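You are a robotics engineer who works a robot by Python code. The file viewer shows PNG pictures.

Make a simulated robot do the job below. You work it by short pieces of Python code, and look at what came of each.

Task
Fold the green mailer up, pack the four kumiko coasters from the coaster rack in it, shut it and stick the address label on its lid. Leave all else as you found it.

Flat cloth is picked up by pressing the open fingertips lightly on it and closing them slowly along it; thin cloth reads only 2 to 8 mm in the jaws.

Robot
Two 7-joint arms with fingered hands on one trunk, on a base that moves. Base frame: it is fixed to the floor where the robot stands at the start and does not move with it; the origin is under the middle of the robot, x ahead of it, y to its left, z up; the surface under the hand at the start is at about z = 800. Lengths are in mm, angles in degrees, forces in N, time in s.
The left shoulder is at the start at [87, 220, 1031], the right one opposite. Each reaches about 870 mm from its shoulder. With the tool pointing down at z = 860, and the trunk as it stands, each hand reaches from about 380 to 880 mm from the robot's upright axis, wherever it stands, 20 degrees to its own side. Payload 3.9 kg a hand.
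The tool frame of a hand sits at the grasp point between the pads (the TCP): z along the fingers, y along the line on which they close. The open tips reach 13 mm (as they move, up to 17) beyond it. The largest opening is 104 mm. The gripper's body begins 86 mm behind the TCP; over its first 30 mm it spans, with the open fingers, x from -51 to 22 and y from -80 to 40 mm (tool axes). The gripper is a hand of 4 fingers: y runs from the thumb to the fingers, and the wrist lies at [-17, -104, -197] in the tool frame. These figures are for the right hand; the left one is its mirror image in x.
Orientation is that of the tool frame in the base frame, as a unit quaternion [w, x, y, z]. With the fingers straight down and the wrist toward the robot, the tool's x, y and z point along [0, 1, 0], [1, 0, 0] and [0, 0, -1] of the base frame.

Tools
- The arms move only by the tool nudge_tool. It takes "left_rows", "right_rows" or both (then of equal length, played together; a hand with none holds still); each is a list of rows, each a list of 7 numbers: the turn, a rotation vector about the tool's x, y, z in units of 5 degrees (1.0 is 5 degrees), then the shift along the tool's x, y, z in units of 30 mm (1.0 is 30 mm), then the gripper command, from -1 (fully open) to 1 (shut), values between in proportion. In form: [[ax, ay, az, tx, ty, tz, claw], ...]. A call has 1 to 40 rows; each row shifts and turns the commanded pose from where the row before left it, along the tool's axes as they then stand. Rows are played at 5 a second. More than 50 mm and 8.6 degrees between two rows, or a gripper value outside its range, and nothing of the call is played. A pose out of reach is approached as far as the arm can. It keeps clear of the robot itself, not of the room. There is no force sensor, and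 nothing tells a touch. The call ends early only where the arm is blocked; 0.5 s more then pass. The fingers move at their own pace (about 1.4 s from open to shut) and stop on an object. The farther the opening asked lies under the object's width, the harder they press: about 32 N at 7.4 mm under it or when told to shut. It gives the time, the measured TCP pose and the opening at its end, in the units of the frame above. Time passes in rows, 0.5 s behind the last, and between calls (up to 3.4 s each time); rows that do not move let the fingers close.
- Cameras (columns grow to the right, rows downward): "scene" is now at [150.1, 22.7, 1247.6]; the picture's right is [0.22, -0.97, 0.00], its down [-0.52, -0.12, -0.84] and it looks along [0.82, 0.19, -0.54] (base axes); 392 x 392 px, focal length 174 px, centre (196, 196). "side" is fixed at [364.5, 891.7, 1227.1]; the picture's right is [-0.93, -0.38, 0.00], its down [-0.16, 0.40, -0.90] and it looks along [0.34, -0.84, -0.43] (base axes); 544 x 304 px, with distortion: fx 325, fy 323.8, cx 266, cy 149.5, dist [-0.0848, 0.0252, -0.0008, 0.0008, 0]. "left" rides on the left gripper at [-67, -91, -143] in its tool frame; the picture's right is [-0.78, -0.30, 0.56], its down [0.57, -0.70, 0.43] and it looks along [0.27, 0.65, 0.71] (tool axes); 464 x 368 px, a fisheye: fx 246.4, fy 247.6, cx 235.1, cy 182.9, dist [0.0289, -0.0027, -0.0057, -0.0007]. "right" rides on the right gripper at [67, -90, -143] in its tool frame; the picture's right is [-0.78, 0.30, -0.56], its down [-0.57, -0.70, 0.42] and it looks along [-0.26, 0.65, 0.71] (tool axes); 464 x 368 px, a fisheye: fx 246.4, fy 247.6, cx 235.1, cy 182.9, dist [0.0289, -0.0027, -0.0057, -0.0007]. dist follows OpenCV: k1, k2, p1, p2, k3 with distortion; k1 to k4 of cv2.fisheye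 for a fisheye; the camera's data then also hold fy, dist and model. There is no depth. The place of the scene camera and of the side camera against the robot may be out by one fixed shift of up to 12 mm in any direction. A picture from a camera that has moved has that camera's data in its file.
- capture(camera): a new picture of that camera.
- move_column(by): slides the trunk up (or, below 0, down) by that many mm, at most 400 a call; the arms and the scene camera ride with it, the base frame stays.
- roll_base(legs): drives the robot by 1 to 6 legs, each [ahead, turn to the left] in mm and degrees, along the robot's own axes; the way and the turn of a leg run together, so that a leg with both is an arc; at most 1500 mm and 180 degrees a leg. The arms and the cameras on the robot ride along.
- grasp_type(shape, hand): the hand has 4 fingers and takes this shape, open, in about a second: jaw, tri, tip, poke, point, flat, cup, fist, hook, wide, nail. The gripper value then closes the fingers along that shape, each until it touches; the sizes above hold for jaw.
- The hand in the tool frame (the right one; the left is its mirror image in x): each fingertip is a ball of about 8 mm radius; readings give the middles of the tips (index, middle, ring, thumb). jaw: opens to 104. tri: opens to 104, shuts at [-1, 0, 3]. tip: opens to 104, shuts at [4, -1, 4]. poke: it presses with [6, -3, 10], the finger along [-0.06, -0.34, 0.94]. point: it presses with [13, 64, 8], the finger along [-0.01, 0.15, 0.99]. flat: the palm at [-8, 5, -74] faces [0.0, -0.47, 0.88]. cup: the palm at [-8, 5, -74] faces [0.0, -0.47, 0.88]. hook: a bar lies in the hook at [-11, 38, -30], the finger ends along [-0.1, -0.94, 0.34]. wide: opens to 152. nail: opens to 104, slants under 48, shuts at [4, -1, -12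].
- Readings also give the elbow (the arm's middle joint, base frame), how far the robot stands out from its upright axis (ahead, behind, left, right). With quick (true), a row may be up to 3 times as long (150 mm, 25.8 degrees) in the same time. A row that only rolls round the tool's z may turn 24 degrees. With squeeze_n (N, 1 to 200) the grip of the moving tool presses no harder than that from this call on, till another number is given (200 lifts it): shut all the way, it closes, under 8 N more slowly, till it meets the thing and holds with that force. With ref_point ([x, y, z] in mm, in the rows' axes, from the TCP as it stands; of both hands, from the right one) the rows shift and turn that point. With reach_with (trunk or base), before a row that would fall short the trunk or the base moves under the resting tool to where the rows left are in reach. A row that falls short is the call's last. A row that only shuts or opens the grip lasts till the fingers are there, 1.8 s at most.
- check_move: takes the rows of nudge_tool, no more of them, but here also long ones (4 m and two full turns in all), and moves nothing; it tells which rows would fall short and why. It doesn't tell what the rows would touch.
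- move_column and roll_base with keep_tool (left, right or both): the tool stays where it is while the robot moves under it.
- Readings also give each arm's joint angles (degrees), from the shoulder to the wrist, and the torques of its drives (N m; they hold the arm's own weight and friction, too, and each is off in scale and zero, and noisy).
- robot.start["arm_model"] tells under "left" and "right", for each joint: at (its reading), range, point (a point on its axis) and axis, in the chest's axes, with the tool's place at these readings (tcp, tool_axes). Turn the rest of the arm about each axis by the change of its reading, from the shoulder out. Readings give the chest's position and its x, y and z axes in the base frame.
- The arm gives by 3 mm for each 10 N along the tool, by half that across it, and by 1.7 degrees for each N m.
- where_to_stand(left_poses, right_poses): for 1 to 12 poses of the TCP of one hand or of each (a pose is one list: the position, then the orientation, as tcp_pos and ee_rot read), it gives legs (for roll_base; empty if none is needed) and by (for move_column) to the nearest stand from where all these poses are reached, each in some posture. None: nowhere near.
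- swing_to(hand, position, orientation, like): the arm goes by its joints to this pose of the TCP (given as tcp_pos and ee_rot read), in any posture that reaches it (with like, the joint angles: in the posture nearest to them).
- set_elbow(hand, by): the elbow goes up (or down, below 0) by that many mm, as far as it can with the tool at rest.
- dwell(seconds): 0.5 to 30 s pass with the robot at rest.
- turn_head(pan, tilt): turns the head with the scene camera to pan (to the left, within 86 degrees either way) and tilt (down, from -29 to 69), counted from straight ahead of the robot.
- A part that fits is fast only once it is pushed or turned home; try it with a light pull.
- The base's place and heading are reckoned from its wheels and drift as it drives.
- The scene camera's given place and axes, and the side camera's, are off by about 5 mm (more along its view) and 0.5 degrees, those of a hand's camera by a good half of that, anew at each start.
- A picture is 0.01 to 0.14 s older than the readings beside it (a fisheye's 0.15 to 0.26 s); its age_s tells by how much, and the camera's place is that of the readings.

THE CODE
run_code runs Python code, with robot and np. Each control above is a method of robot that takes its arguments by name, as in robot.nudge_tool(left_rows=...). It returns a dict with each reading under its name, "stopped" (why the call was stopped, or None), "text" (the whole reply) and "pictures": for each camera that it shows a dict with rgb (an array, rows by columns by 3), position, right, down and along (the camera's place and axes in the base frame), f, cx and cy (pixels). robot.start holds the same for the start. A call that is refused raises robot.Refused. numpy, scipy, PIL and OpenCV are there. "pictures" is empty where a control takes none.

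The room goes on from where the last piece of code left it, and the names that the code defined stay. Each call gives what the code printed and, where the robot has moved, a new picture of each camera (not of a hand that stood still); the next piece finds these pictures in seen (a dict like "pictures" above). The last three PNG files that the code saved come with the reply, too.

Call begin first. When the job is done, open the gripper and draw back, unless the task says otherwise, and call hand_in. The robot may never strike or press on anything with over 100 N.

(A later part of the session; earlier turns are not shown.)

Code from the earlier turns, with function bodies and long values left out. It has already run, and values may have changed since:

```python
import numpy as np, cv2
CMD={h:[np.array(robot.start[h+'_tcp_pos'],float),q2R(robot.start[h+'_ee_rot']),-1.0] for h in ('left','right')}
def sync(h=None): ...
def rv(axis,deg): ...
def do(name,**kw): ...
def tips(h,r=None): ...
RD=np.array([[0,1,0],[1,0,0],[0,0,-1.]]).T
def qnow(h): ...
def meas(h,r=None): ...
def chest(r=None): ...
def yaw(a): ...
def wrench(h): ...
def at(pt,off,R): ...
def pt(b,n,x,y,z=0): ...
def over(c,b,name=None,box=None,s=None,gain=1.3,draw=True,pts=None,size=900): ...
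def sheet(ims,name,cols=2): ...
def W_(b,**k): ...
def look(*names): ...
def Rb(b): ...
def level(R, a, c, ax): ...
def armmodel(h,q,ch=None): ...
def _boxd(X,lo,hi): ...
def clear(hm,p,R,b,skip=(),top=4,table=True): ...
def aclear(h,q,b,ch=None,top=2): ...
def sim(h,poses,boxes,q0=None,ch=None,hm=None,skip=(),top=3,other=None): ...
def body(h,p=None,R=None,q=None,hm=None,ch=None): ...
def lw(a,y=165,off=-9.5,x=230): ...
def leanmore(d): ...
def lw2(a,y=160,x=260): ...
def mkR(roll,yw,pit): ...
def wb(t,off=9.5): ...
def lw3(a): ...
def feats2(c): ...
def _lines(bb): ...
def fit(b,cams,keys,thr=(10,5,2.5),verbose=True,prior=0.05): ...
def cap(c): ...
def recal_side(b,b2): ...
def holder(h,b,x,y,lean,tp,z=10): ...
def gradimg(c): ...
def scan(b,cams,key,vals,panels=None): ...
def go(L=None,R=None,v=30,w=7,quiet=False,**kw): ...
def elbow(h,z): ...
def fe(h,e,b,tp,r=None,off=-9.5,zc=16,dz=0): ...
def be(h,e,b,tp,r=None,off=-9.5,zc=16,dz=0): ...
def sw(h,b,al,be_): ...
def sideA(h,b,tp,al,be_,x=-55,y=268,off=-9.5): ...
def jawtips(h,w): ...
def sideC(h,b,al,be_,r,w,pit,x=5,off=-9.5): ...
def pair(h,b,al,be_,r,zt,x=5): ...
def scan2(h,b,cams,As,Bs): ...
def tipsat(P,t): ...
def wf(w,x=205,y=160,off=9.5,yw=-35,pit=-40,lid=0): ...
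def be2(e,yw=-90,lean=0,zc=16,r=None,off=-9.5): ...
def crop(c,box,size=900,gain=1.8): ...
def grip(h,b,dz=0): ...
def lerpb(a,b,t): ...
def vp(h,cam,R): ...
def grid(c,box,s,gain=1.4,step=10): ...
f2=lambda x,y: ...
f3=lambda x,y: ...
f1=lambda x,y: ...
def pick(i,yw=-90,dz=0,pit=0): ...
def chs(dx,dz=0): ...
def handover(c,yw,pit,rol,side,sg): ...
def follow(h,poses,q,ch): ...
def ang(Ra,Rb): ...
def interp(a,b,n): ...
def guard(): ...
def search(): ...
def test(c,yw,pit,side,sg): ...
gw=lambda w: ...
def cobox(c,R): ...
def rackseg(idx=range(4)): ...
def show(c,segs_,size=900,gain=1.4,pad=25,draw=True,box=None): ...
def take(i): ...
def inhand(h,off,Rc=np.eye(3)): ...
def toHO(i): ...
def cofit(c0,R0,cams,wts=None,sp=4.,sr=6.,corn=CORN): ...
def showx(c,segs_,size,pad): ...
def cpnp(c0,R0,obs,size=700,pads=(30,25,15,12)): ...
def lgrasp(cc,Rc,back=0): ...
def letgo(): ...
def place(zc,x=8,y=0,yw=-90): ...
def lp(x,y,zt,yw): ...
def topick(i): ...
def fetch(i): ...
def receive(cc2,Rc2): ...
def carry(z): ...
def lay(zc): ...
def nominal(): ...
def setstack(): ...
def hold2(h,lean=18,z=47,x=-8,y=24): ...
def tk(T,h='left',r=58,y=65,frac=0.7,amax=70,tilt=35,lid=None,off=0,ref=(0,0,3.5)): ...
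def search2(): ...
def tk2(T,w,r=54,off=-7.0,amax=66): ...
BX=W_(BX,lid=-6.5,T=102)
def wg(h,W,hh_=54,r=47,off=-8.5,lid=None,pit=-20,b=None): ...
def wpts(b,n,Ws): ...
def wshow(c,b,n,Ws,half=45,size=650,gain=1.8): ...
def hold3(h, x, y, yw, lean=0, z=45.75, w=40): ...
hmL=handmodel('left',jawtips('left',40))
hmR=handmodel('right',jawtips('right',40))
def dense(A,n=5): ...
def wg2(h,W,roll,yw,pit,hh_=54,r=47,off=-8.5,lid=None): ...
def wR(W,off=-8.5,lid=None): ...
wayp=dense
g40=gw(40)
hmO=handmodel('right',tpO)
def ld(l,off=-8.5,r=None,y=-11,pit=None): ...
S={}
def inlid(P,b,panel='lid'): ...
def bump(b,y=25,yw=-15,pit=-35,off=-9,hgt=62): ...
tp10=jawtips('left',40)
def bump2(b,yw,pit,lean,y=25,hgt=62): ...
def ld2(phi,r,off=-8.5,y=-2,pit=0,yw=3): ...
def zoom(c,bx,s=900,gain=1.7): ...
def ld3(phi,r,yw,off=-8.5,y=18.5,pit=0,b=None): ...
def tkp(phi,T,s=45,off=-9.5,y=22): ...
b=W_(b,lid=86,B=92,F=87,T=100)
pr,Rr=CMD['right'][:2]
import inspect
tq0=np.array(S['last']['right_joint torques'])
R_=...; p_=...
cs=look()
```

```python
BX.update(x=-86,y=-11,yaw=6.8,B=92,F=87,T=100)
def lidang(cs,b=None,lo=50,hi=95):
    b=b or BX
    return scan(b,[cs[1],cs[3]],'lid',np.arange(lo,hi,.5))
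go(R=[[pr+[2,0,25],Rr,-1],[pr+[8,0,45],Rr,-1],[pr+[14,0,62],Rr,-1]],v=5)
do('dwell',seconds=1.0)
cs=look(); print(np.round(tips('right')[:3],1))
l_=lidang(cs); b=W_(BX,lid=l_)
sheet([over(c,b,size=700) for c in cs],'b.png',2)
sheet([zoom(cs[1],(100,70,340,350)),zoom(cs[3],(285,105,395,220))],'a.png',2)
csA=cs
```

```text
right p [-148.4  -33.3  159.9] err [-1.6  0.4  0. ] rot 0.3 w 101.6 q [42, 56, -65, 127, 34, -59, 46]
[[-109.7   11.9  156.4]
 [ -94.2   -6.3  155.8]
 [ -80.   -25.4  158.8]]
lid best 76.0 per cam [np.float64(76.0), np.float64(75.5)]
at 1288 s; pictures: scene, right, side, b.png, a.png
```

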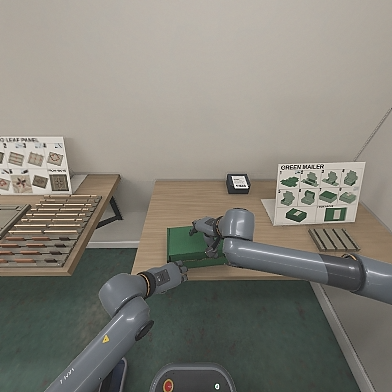

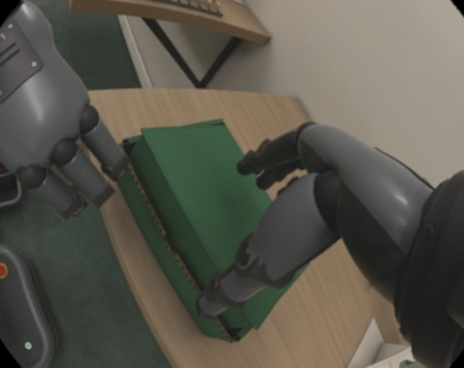

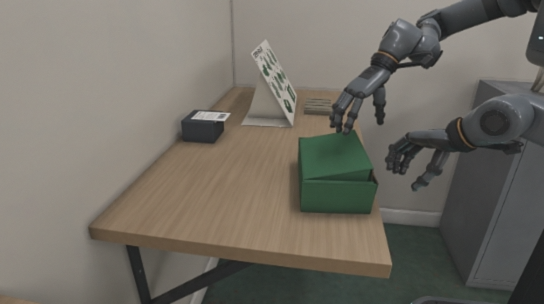

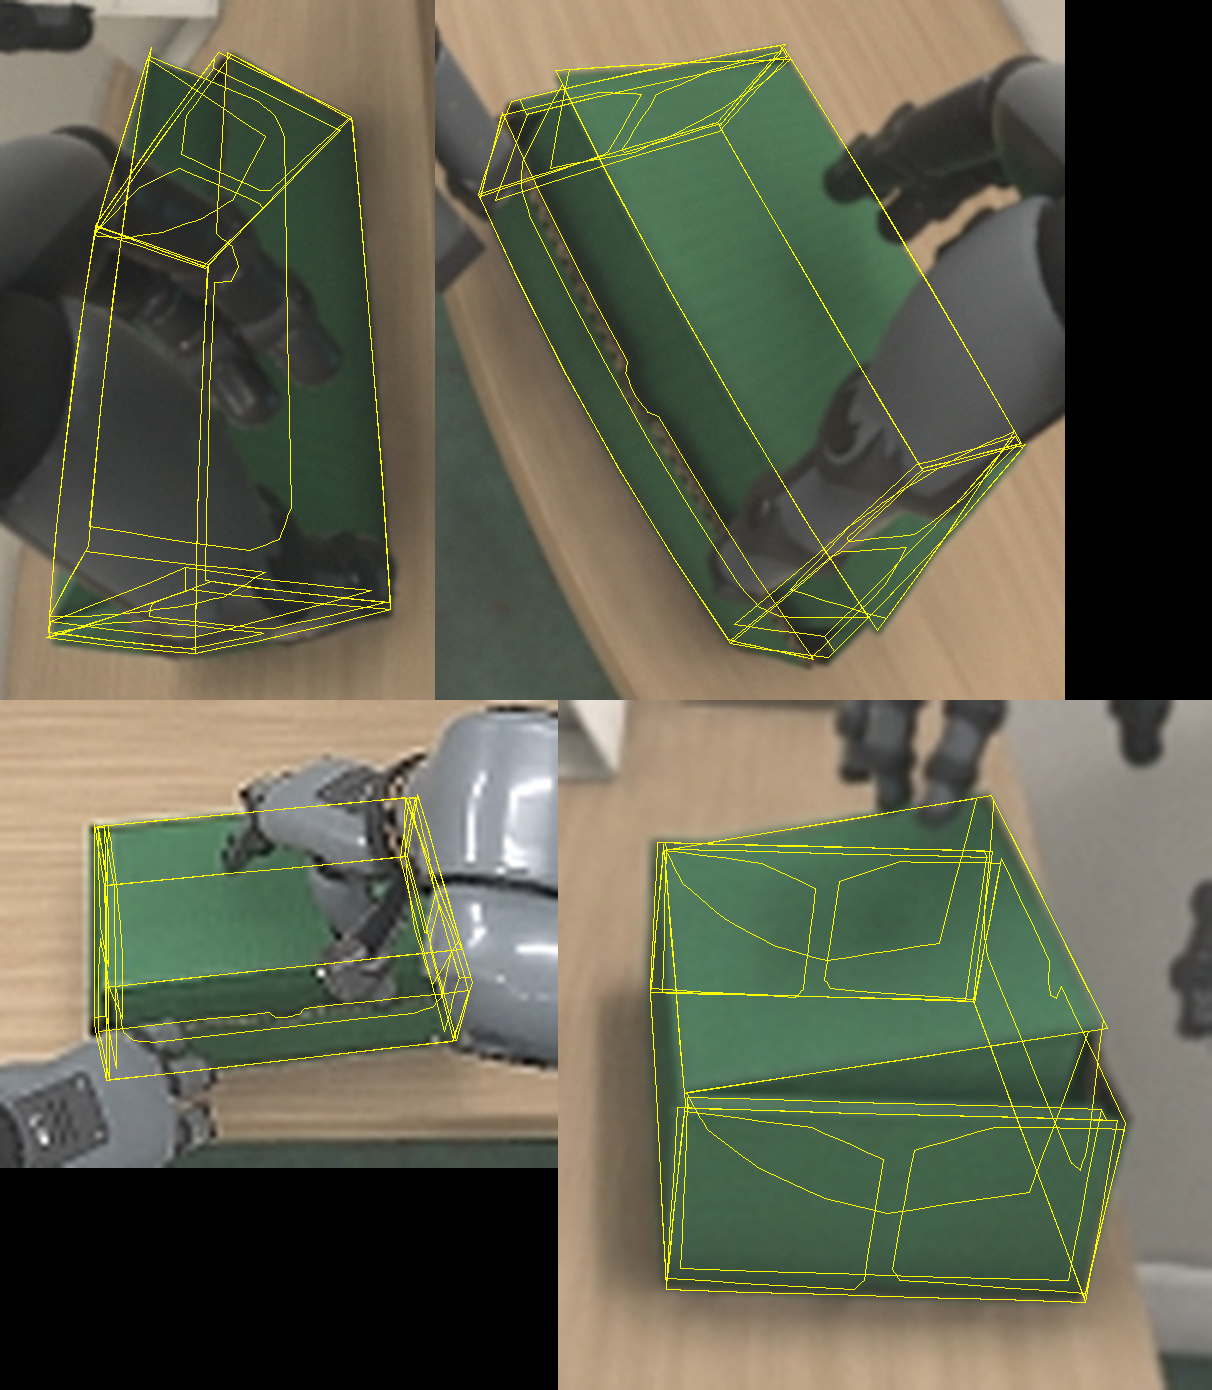

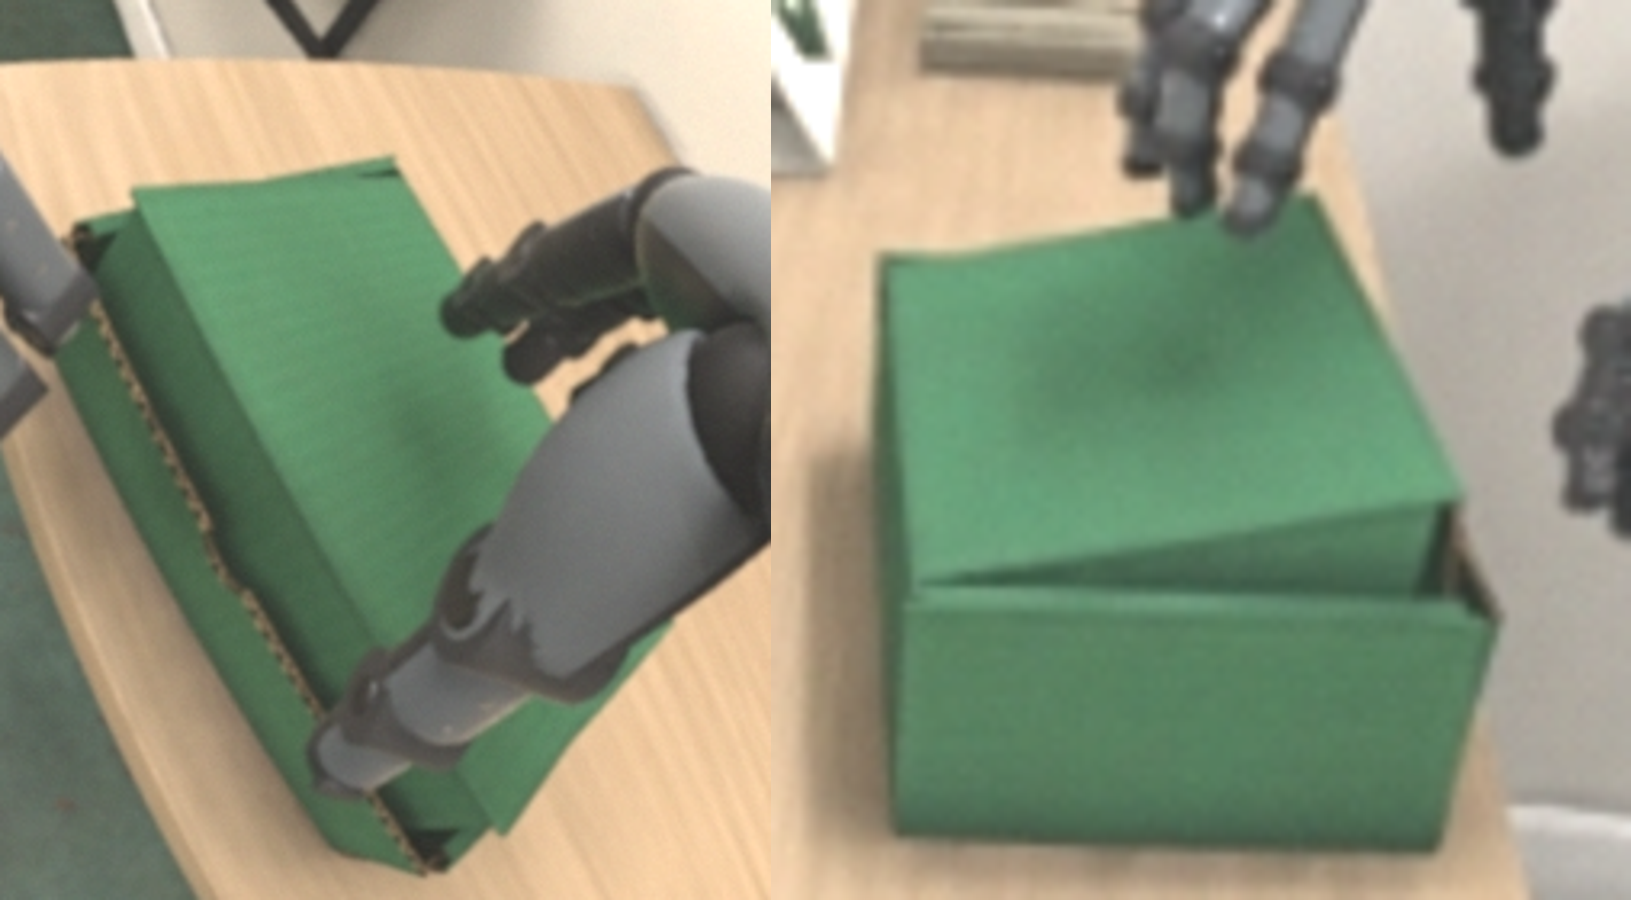

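```python
go(R=[[pr+[4,0,30],Rr,-1],[pr+[0,0,8],Rr,-1],[pr+[-4,0,-13],Rr,-1]],v=5)
do('dwell',seconds=30); do('dwell',seconds=30)
go(R=[[pr+[-2,0,8],Rr,-1],[pr+[2,0,25],Rr,-1],[pr+[8,0,45],Rr,-1],[pr+[14,0,62],Rr,-1]],v=5)
do('dwell',seconds=1.0)
cs=look()
l_=lidang(cs); b=W_(BX,lid=l_)
sheet([zoom(csA[3],(285,105,395,220)),zoom(cs[3],(285,105,395,220))],'a.png',2)
```

```text
right p [-165.5  -32.2   88. ] err [-0.7  1.5  3.1] rot 0.6 w 101.4 q [34, 52, -70, 121, 21, -53, 47]
right p [-149.9  -32.2  160.9] err [-3.1  1.5  1. ] rot 0.1 w 101.6 q [41, 56, -65, 127, 34, -59, 46]
lid best 75.5 per cam [np.float64(75.5), np.float64(75.5)]
at 1357 s; pictures: scene, side, a.png
```

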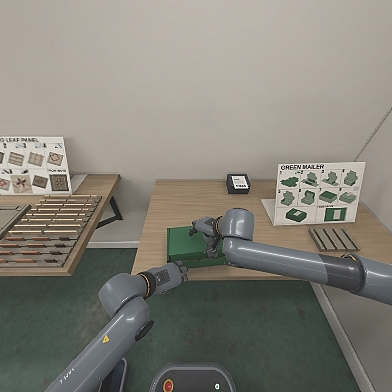

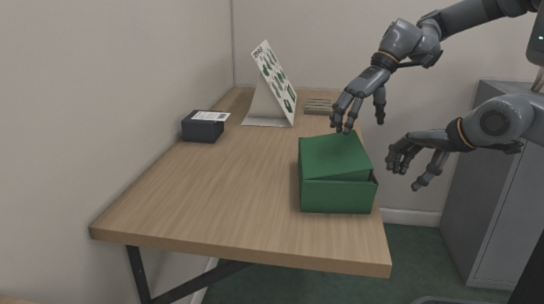

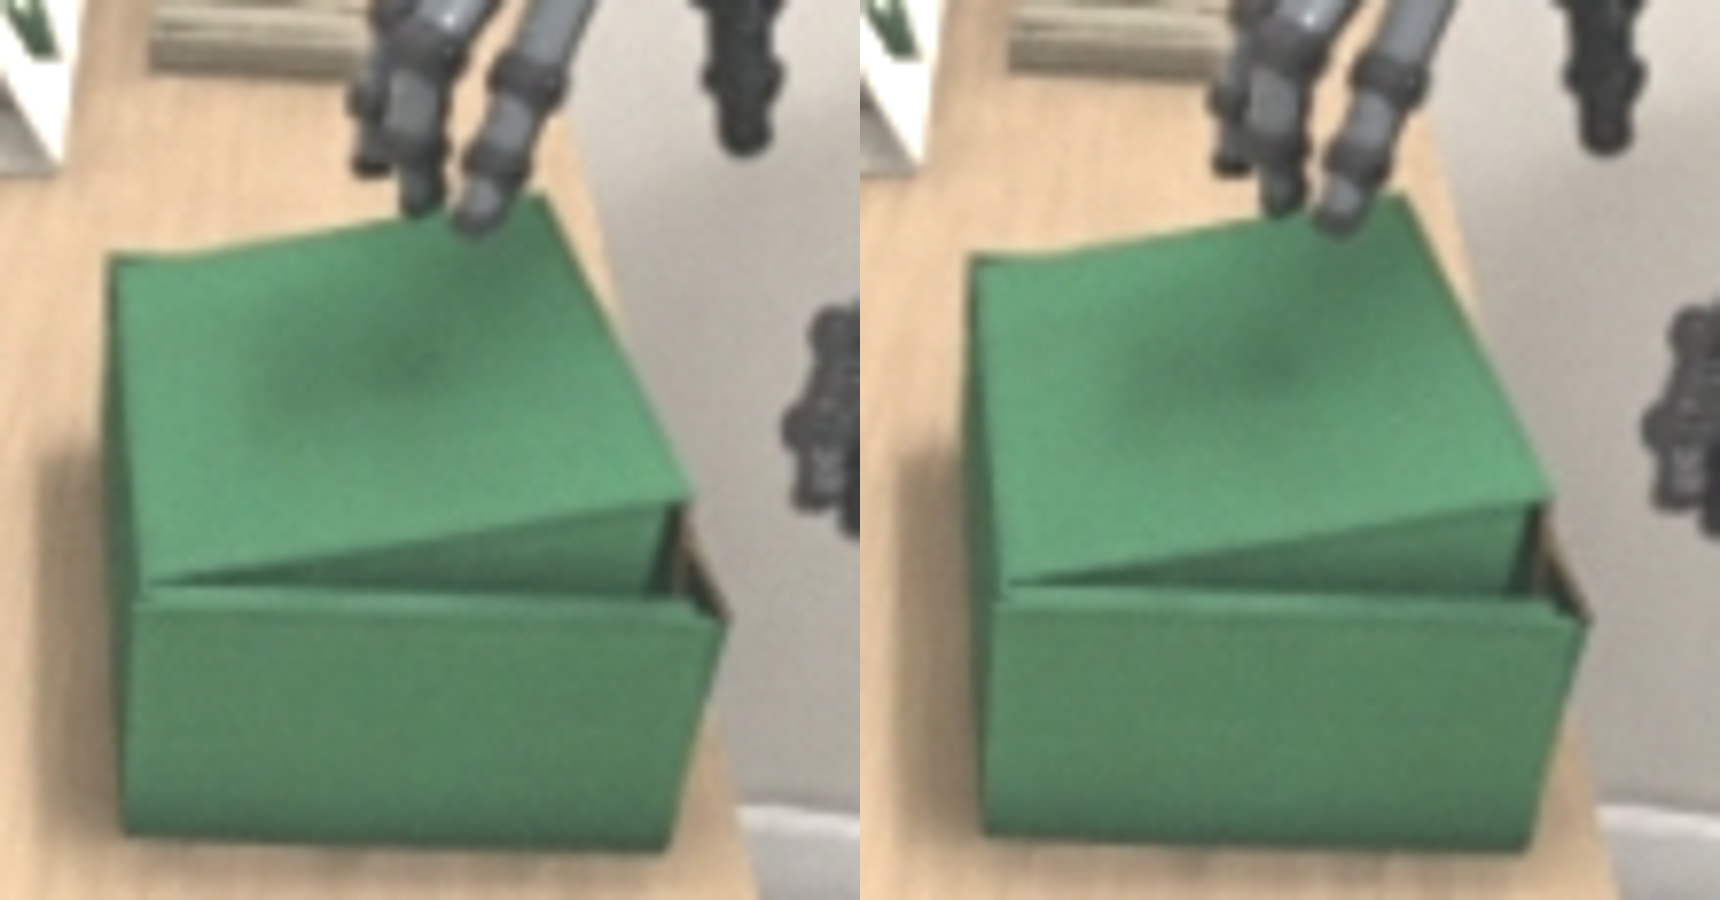

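```python
go(R=[[pr+[4,0,30],Rr,-1],[pr+[0,0,8],Rr,-1],[pr+[-3,0,-14.5],Rr,-1]],v=5)
b90=W_(BX,F=87)
pB1,RB1=bump2(b90,-70,0,22,y=45,hgt=66)
pB2,_=bump2(W_(BX,F=95),-70,0,22,y=45,hgt=66)
print(pB1,pB2,CMD['left'][0])
sim('left',[[pB1+[-15,0,0],RB1],[pB2,RB1]],[W_(b90,lid=89)]*2,q0=qnow('left'),hm=hmL,skip=('floor','stack'),other=body('right',hm=hmO));
go(L=[[pB1+[-20,0,0],RB1,g40]],v=10)
go(L=[[pB1,RB1,g40],[pB2,RB1,g40]],v=3)
cs=look()
sheet([zoom(cs[1],(100,70,340,350)),zoom(cs[3],(285,105,395,220))],'a.png',2)
```

```text
right p [-165.5  -31.3   86.6] err [-1.7  2.4  3.2] rot 1.1 w 100.9 q [34, 52, -70, 121, 21, -52, 48]
[-218.8819844    33.97568486   52.37727003] [-209.7185356    35.06835997   53.4719961 ] [-245.09020489   73.9406073    86.84622396]
  [-13, 26, -46, 125, 4, -49, -21] m19  [('wr-F', 165), ('wr-OL', 165)] [('f2-F', 14), ('t2-F', 15), ('f2-T', 21)] ('f0', 'th', 35)
  [-7, 28, -46, 122, 6, -48, -18] m21  [('wr-OL', 150), ('wr-F', 150)] [('f2-F', -10), ('t2-F', -9), ('f2-T', -3)] ('f2', 't0', 28)
left p [-240.9   32.3   53.7] err [-2.  -1.7  1.3] rot 0.4 w 39.5 q [-16, 22, -44, 126, 4, -50, -26]
left p [-213.3   32.6   55.2] err [-3.5 -2.5  1.7] rot 0.4 w 39.3 q [-12, 21, -42, 122, 7, -51, -28]
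at 1366 s; pictures: scene, right, left, side, a.png
```

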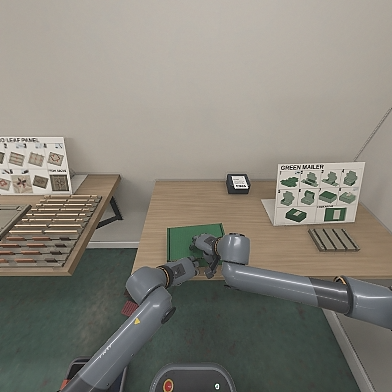

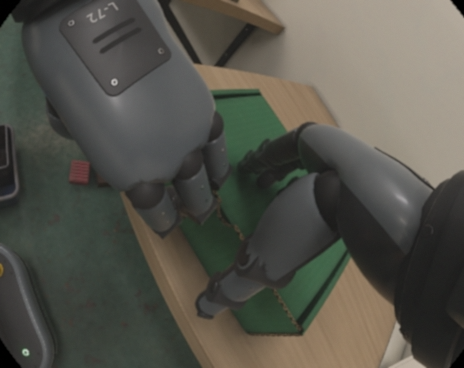

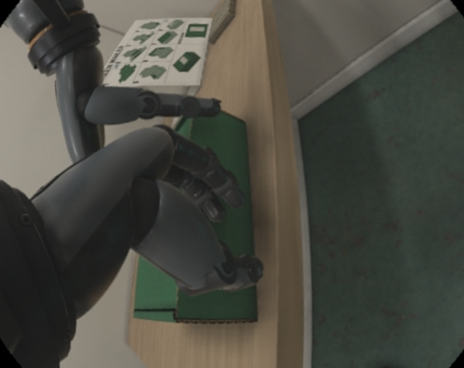

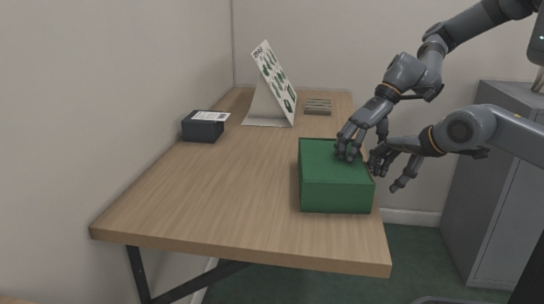

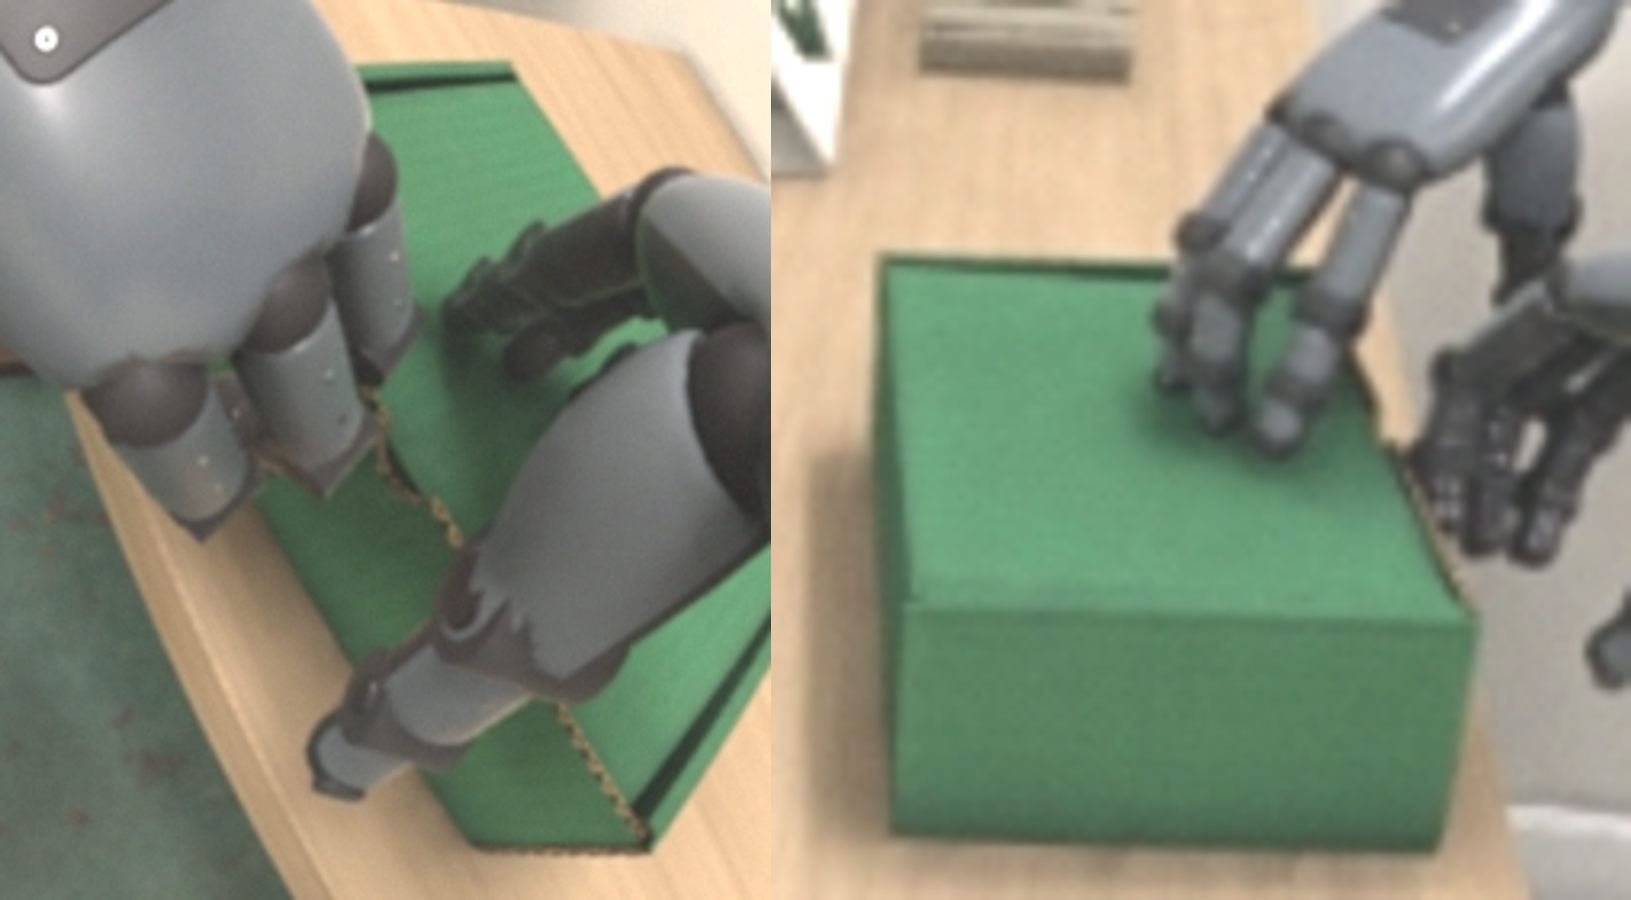

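```python
go(L=[[pB1+[-25,0,0],RB1,g40]],v=4)
csB=look()
go(R=[[pr+[-2,0,8],Rr,-1],[pr+[2,0,25],Rr,-1],[pr+[8,0,45],Rr,-1]],v=4)
do('dwell',seconds=1.0)
cs=look()
sheet([zoom(csB[1],(100,70,340,350)),zoom(csB[3],(285,105,395,220)),zoom(cs[1],(100,70,340,350)),zoom(cs[3],(285,105,395,220))],'a.png',2)
```

```text
left p [-244.6   33.9   54.2] err [-0.7 -0.1  1.8] rot 0.2 w 39.6 q [-18, 22, -44, 126, 3, -50, -27]
right p [-154.4  -32.8  142.5] err [-1.6  0.9 -0.4] rot 0.3 w 101.6 q [39, 55, -66, 126, 30, -58, 46]
at 1373 s; pictures: scene, right, left, side, a.png
```

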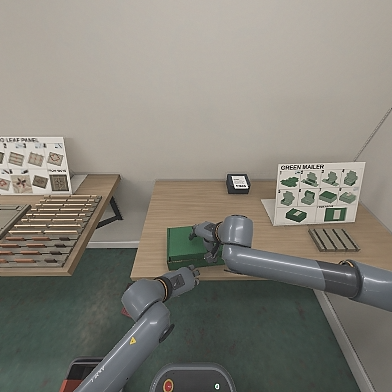

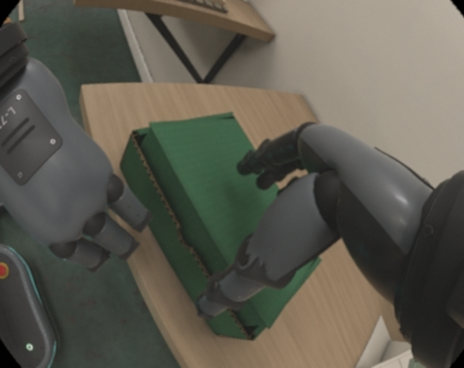

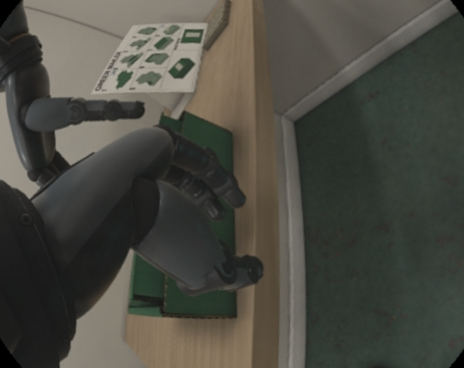

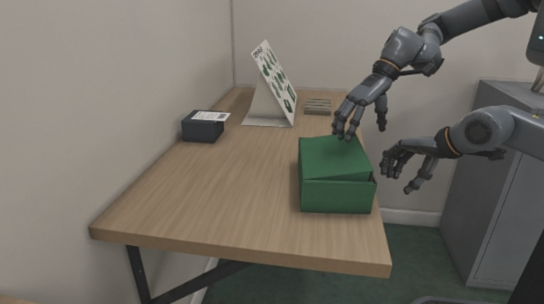

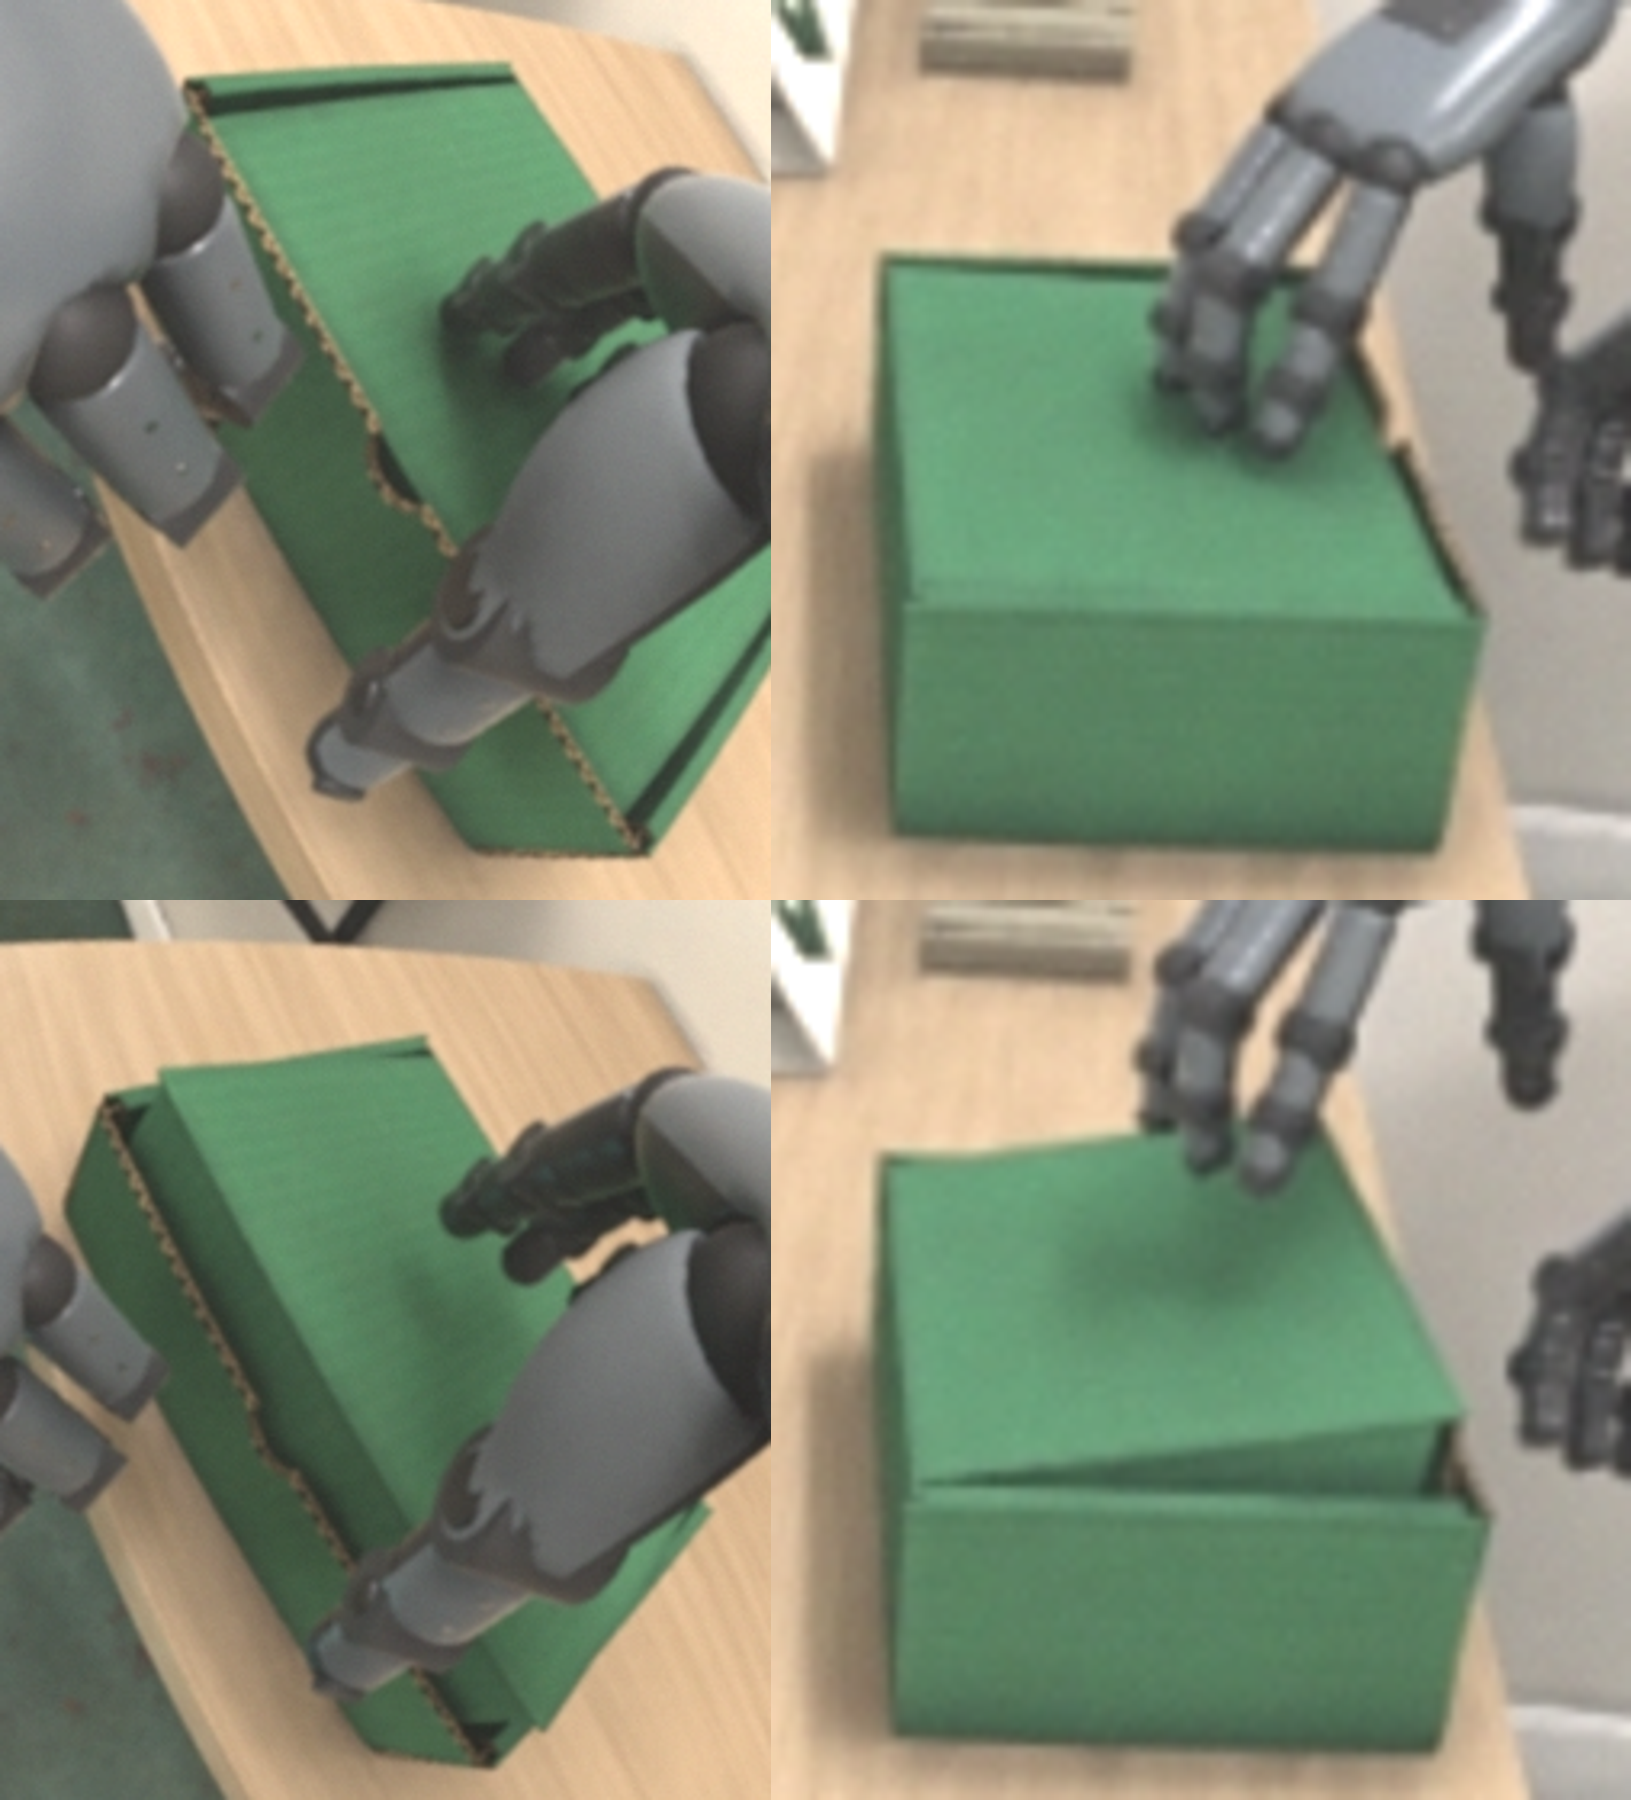

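```python
guard()
b=fit(W_(BX,lid=77,F=88.5,B=92),cs,['x','y','yaw','lid'])
BX.update(x=b['x'],y=b['y'],yaw=b['yaw'],lid=b['lid'],F=88.5,B=92)
sheet([over(c,BX,size=700) for c in cs],'b.png',2)
tR40=jawtips('right',40)
def bstop(b,y=12,hgt=66,off=-9,lean=16):
    R=Rb(b)@rv([0,1,0],lean)@yaw(88)@rv([0,1,0],-12)@RD
    return [at(pt(b,'B',77.3+hgt,y,off),tR40[0],R),R,g40]
def tko(phi,T,s,off=-9.5,y=22,b=None,lean=None):
    b=b or BX
    bb=W_(b,lid=phi+90-b['B'],T=T)
    lean=np.interp(phi,[15,80],[2,20]) if lean is None else lean
    R=Rb(b)@rv([0,1,0],-lean)@yaw(-72)@RD
    return [at(pt(bb,'T',305.6+s,y,off),tp10[2],R),R,g40],bb
pS=bstop(BX)
pr_,Rr_=CMD['right'][:2]
PR3=[[np.array([-60,-70,160.]),yaw(70)@RD],[pS[0]+[25,0,65],pS[1]],[pS[0]+[15,0,0],pS[1]],pS[:2]]
D=wayp([[pr_,Rr_]]+PR3,2)
sim('right',D,[BX]*len(D),q0=qnow('right'),hm=hmR,skip=('floor','stack'));
oth=body('right',pS[0],pS[1],hm=hmR)
A=[tko(f,T,s) for f,T,s in ((79,100,16),(79,115,16),(65,115,18),(50,115,21),(35,115,24),(20,115,26))]
print()
sim('left',[a[0] for a in A],[a[1] for a in A],q0=qnow('left'),hm=hmL,skip=('floor','stack'),other=oth,top=4);
sim('right',[pS],[A[-1][1]],q0=qnow('right'),hm=hmR,skip=('floor','stack'));
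```

```text
{'x': -86.9, 'y': -11.2, 'yaw': 7.2, 'lid': 78.4} n [186, 537, 102, 109] cost 94
  [48, 58, -65, 117, 56, -47, 18] m27  [('wr-lid', 192), ('wr-T', 192)] [('t3-lid', 39), ('t0-lid', 43), ('t3-T', 43)] 
  [55, 55, -63, 102, 85, -49, -18] m41  [('wr-lid', 213), ('wr-WR', 213)] [('t3-lid', 55), ('t0-lid', 57), ('t3-WR', 60)] 
  [57, 35, -51, 70, 100, -67, -48] m48  [('wr-OR', 196), ('wr-SR', 196)] [('t3-lid', 47), ('t3-B', 52), ('t0-lid', 52)] 
  [63, 14, -30, 35, 90, -88, -69] m27 UNREACH 46 2 [('wr-OR', 171), ('wr-B', 172)] [('t3-lid', 46), ('t3-B', 46), ('th-B', 53)] 
  [61, 13, -32, 35, 90, -86, -71] m29 UNREACH 52 2 [('wr-OR', 140), ('wr-SR', 141)] [('t3-lid', 25), ('t3-B', 25), ('t0-lid', 26)] 
  [58, 13, -33, 35, 90, -84, -73] m31 UNREACH 59 2 [('wr-OR', 109), ('wr-SR', 110)] [('t0-B', 15), ('f0-B', 17), ('f0-lid', 17)] 
  [58, 13, -33, 35, 90, -84, -73] m31 UNREACH 53 2 [('wr-OR', 107), ('wr-SR', 108)] [('t0-B', 7), ('f0-B', 9), ('f0-lid', 10)] 
  [58, 12, -33, 35, 90, -84, -73] m31 UNREACH 46 2 [('wr-OR', 105), ('wr-SR', 106)] [('t0-B', 0), ('f0-B', 2), ('f0-lid', 3)] 

  [-5, 22, -45, 124, 9, -58, -22] m20  [('wr-lid', 146), ('wr-T', 148)] [('t2-T', 0), ('f2-T', 0), ('f2-lid', 0), ('t2-F', 7)] ('t2', 't0', 152)
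  [-3, 24, -46, 123, 9, -57, -19] m20  [('wr-lid', 142), ('wr-T', 144)] [('f2-T', -4), ('f2-lid', -3), ('t2-T', 0), ('t2-F', 5)] ('t2', 't0', 147)
  [1, 23, -43, 127, 16, -67, -18] m17  [('wr-lid', 143), ('wr-T', 145)] [('f2-T', -1), ('f2-lid', 0), ('t2-T', 0), ('t2-lid', 11)] ('palm', 'fore', 147)
  [8, 23, -39, 128, 25, -75, -15] m16  [('wr-lid', 145), ('wr-T', 146)] [('t2-T', 0), ('f2-T', 1), ('f2-lid', 3), ('t2-lid', 14)] ('f2', 'fore', 125)
  [20, 30, -38, 126, 38, -76, -7] m17  [('wr-lid', 148), ('wr-T', 149)] [('t2-T', 0), ('f2-T', 2), ('f2-lid', 8), ('t1-T', 14)] ('f2', 'fore', 105)
  [32, 39, -40, 121, 53, -73, -2] m22  [('wr-lid', 152), ('wr-T', 154)] [('t2-T', 0), ('f2-T', 4), ('t1-T', 11), ('f2-lid', 12)] ('f2', 'fore', 88)
  [58, 12, -33, 33, 90, -84, -74] m31 UNREACH 45 2 [('fore-lid', 38), ('fore-T', 39)] [('t0-B', 0), ('f0-B', 2), ('f0-lid', 3)]
at 1373 s; pictures: b.png
```

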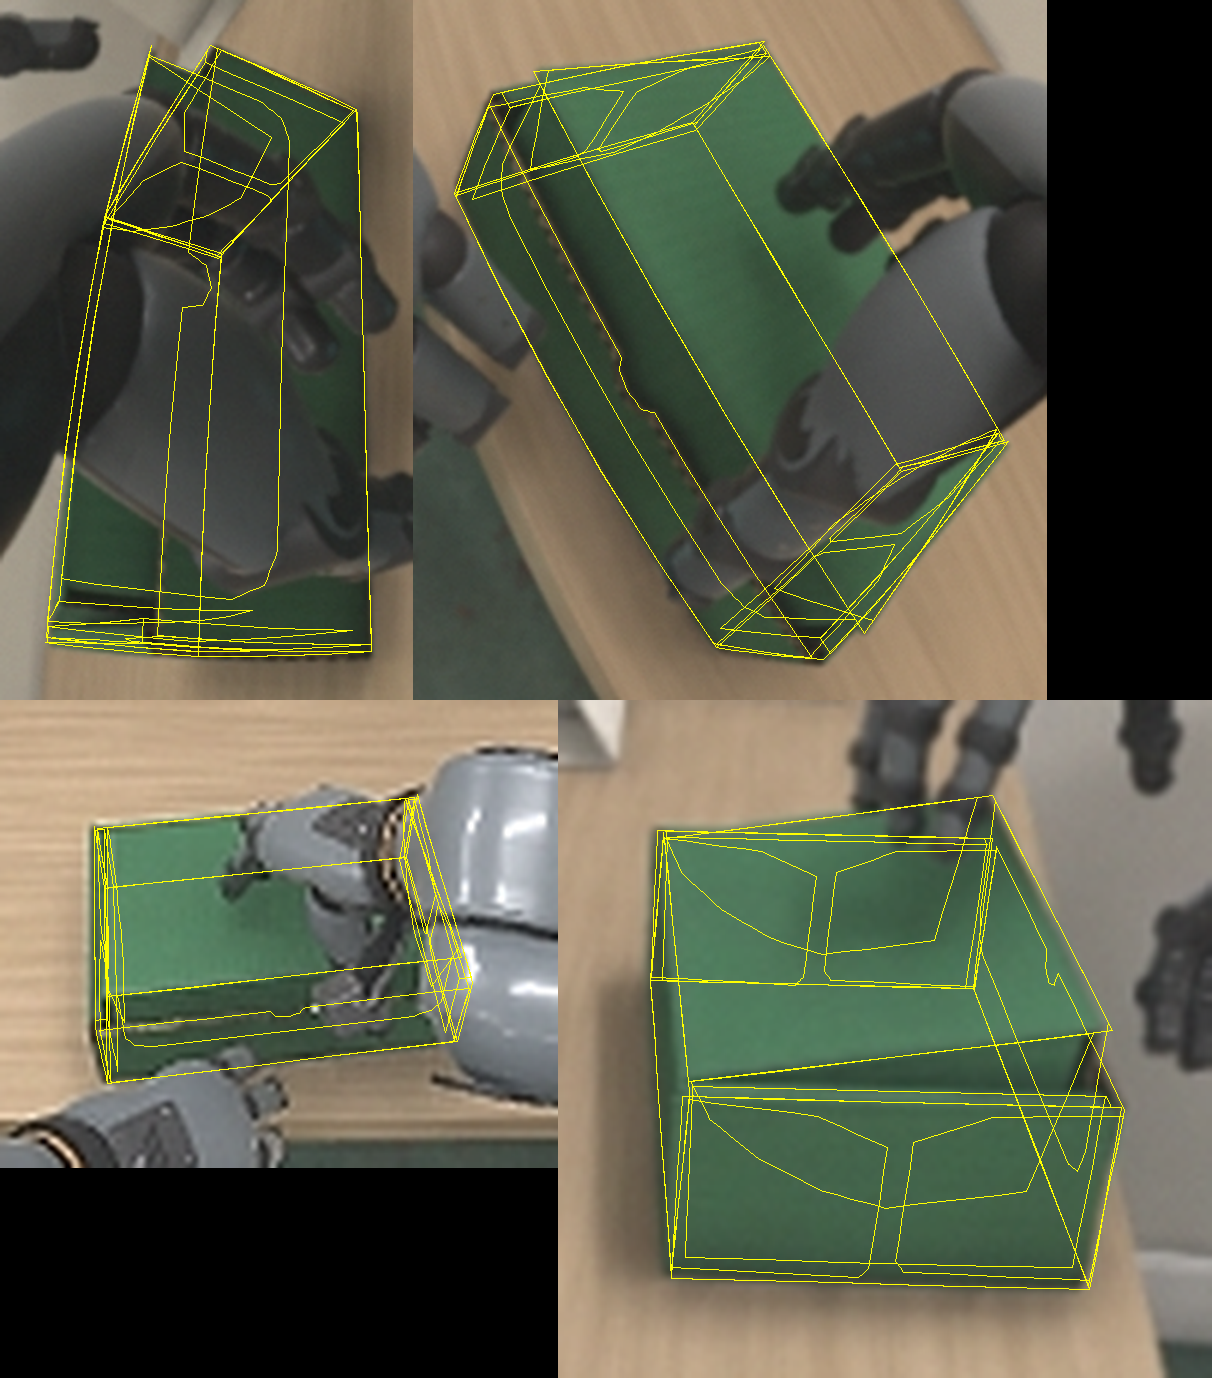

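```python
r=do('roll_base',legs=[[55,0]],keep_tool='both'); sync(); print(chest()[0])
cs=look(); b=fit(BX,cs,['x','y','yaw','lid']); BX.update(x=b['x'],y=b['y'],yaw=b['yaw'],lid=b['lid'])
def bstop(b,y=12,hgt=66,off=-9,lean=13):
    R=Rb(b)@rv([0,1,0],lean)@yaw(76)@rv([0,1,0],-12)@RD
    return [at(pt(b,'B',77.3+hgt,y,off),tR40[0],R),R,g40]
def tko(phi,T,s,off=-9.5,y=22,b=None,lean=None):
    b=b or BX
    bb=W_(b,lid=phi+90-b['B'],T=T)
    lean=np.interp(phi,[15,80],[6,31]) if lean is None else lean
    R=Rb(b)@rv([0,1,0],-lean)@yaw(-72)@RD
    return [at(pt(bb,'T',305.6+s,y,off),tp10[2],R),R,g40],bb
pS=bstop(BX)
pr_,Rr_=CMD['right'][:2]
PR3=[[np.array([-60,-70,160.]),yaw(66)@RD],[pS[0]+[25,0,65],pS[1]],[pS[0]+[15,0,0],pS[1]],pS[:2]]
D=wayp([[pr_,Rr_]]+PR3,2)
sim('right',D,[BX]*len(D),q0=qnow('right'),hm=hmR,skip=('floor','stack'),top=4);
oth=body('right',pS[0],pS[1],hm=hmR)
A=[tko(f,T,s) for f,T,s in ((80,100,15),(80,115,15),(65,115,18),(50,115,21),(35,115,24),(20,115,26))]
print()
sim('left',[a[0] for a in A],[a[1] for a in A],q0=qnow('left'),hm=hmL,skip=('floor','stack'),other=oth,top=5);
sim('right',[pS],[A[-1][1]],q0=qnow('right'),hm=hmR,skip=('floor','stack'));
```

```text
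[-577.02392289    4.21518963  475.8       ]
{'x': -85.0, 'y': -11.6, 'yaw': 7.0, 'lid': 78.7} n [214, 549, 132, 123] cost 120
  [39, 62, -63, 129, 45, -51, 27] m15  [('wr-lid', 192), ('wr-T', 192)] [('t3-lid', 39), ('t3-T', 42), ('t0-lid', 43), ('t1-lid', 45)] 
  [48, 62, -62, 118, 72, -47, -3] m25  [('wr-lid', 209), ('wr-WR', 209)] [('t3-lid', 55), ('t0-lid', 57), ('t3-WR', 60), ('t1-lid', 60)] 
  [51, 50, -57, 98, 92, -52, -27] m46  [('wr-lid', 199), ('wr-WR', 199)] [('t3-lid', 47), ('t0-lid', 52), ('t1-lid', 53), ('t1-B', 53)] 
  [53, 32, -47, 69, 100, -67, -48] m47  [('wr-OR', 176), ('wr-B', 177)] [('t3-lid', 42), ('t3-B', 42), ('th-lid', 49), ('th-B', 49)] 
  [50, 28, -45, 66, 96, -68, -51] m47  [('wr-OR', 144), ('wr-SR', 145)] [('t3-lid', 16), ('t3-B', 16), ('th-lid', 20), ('th-B', 20)] 
  [47, 25, -43, 62, 94, -67, -55] m47  [('wr-OR', 112), ('wr-SR', 113)] [('th-B', 7), ('t3-B', 7), ('th-lid', 8), ('t0-B', 15)] 
  [46, 25, -42, 65, 92, -67, -53] m47  [('wr-OR', 110), ('wr-SR', 111)] [('th-B', 0), ('t3-B', 0), ('th-lid', 0), ('t0-B', 7)] 
  [44, 26, -42, 68, 91, -67, -52] m47  [('wr-OR', 108), ('wr-SR', 109)] [('th-B', -8), ('t3-B', -8), ('th-lid', -6), ('t0-B', 0)] 

  [-18, 27, -53, 127, -15, -43, -16] m17  [('wr-lid', 150), ('wr-T', 152)] [('t2-T', 0), ('f2-T', 2), ('f2-lid', 3), ('t2-F', 5), ('t2-lid', 8)] ('t2', 't0', 152)
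  [-13, 32, -55, 126, -17, -42, -8] m17  [('wr-lid', 147), ('wr-T', 148)] [('f2-T', -1), ('f2-lid', -1), ('t2-T', 0), ('t2-F', 3), ('t1-F', 4)] ('t2', 't0', 148)
  [-9, 30, -52, 133, -4, -55, -13] m10  [('wr-lid', 147), ('wr-T', 148)] [('t2-T', 0), ('f2-T', 1), ('f2-lid', 2), ('t2-lid', 11), ('t1-T', 17)] ('f2', 'cam', 132)
  [-19, 0, -40, 135, 1, -75, -43] m9  [('wr-lid', 147), ('wr-T', 148)] [('t2-T', 0), ('f2-T', 2), ('f2-lid', 5), ('t2-lid', 14), ('t1-T', 15)] ('f2', 'cam', 113)
  [-6, 1, -35, 134, 10, -88, -34] m9  [('wr-lid', 149), ('wr-T', 151)] [('t2-T', 0), ('f2-T', 3), ('f2-lid', 9), ('t1-T', 12), ('f1-T', 16)] ('f2', 'cam', 100)
  [13, 21, -33, 132, 32, -87, -12] m11  [('wr-lid', 154), ('wr-T', 155)] [('t2-T', 0), ('f2-T', 4), ('t1-T', 9), ('f2-lid', 13), ('f1-T', 14)] ('f2', 'fore', 90)
  [51, 32, -55, 68, 104, -60, -53] m55  [('fore-lid', 36), ('fore-T', 38)] [('cam-WR', -11), ('cam-lid', -9), ('th-B', -8)]
at 1376 s; pictures: scene, right, side
```

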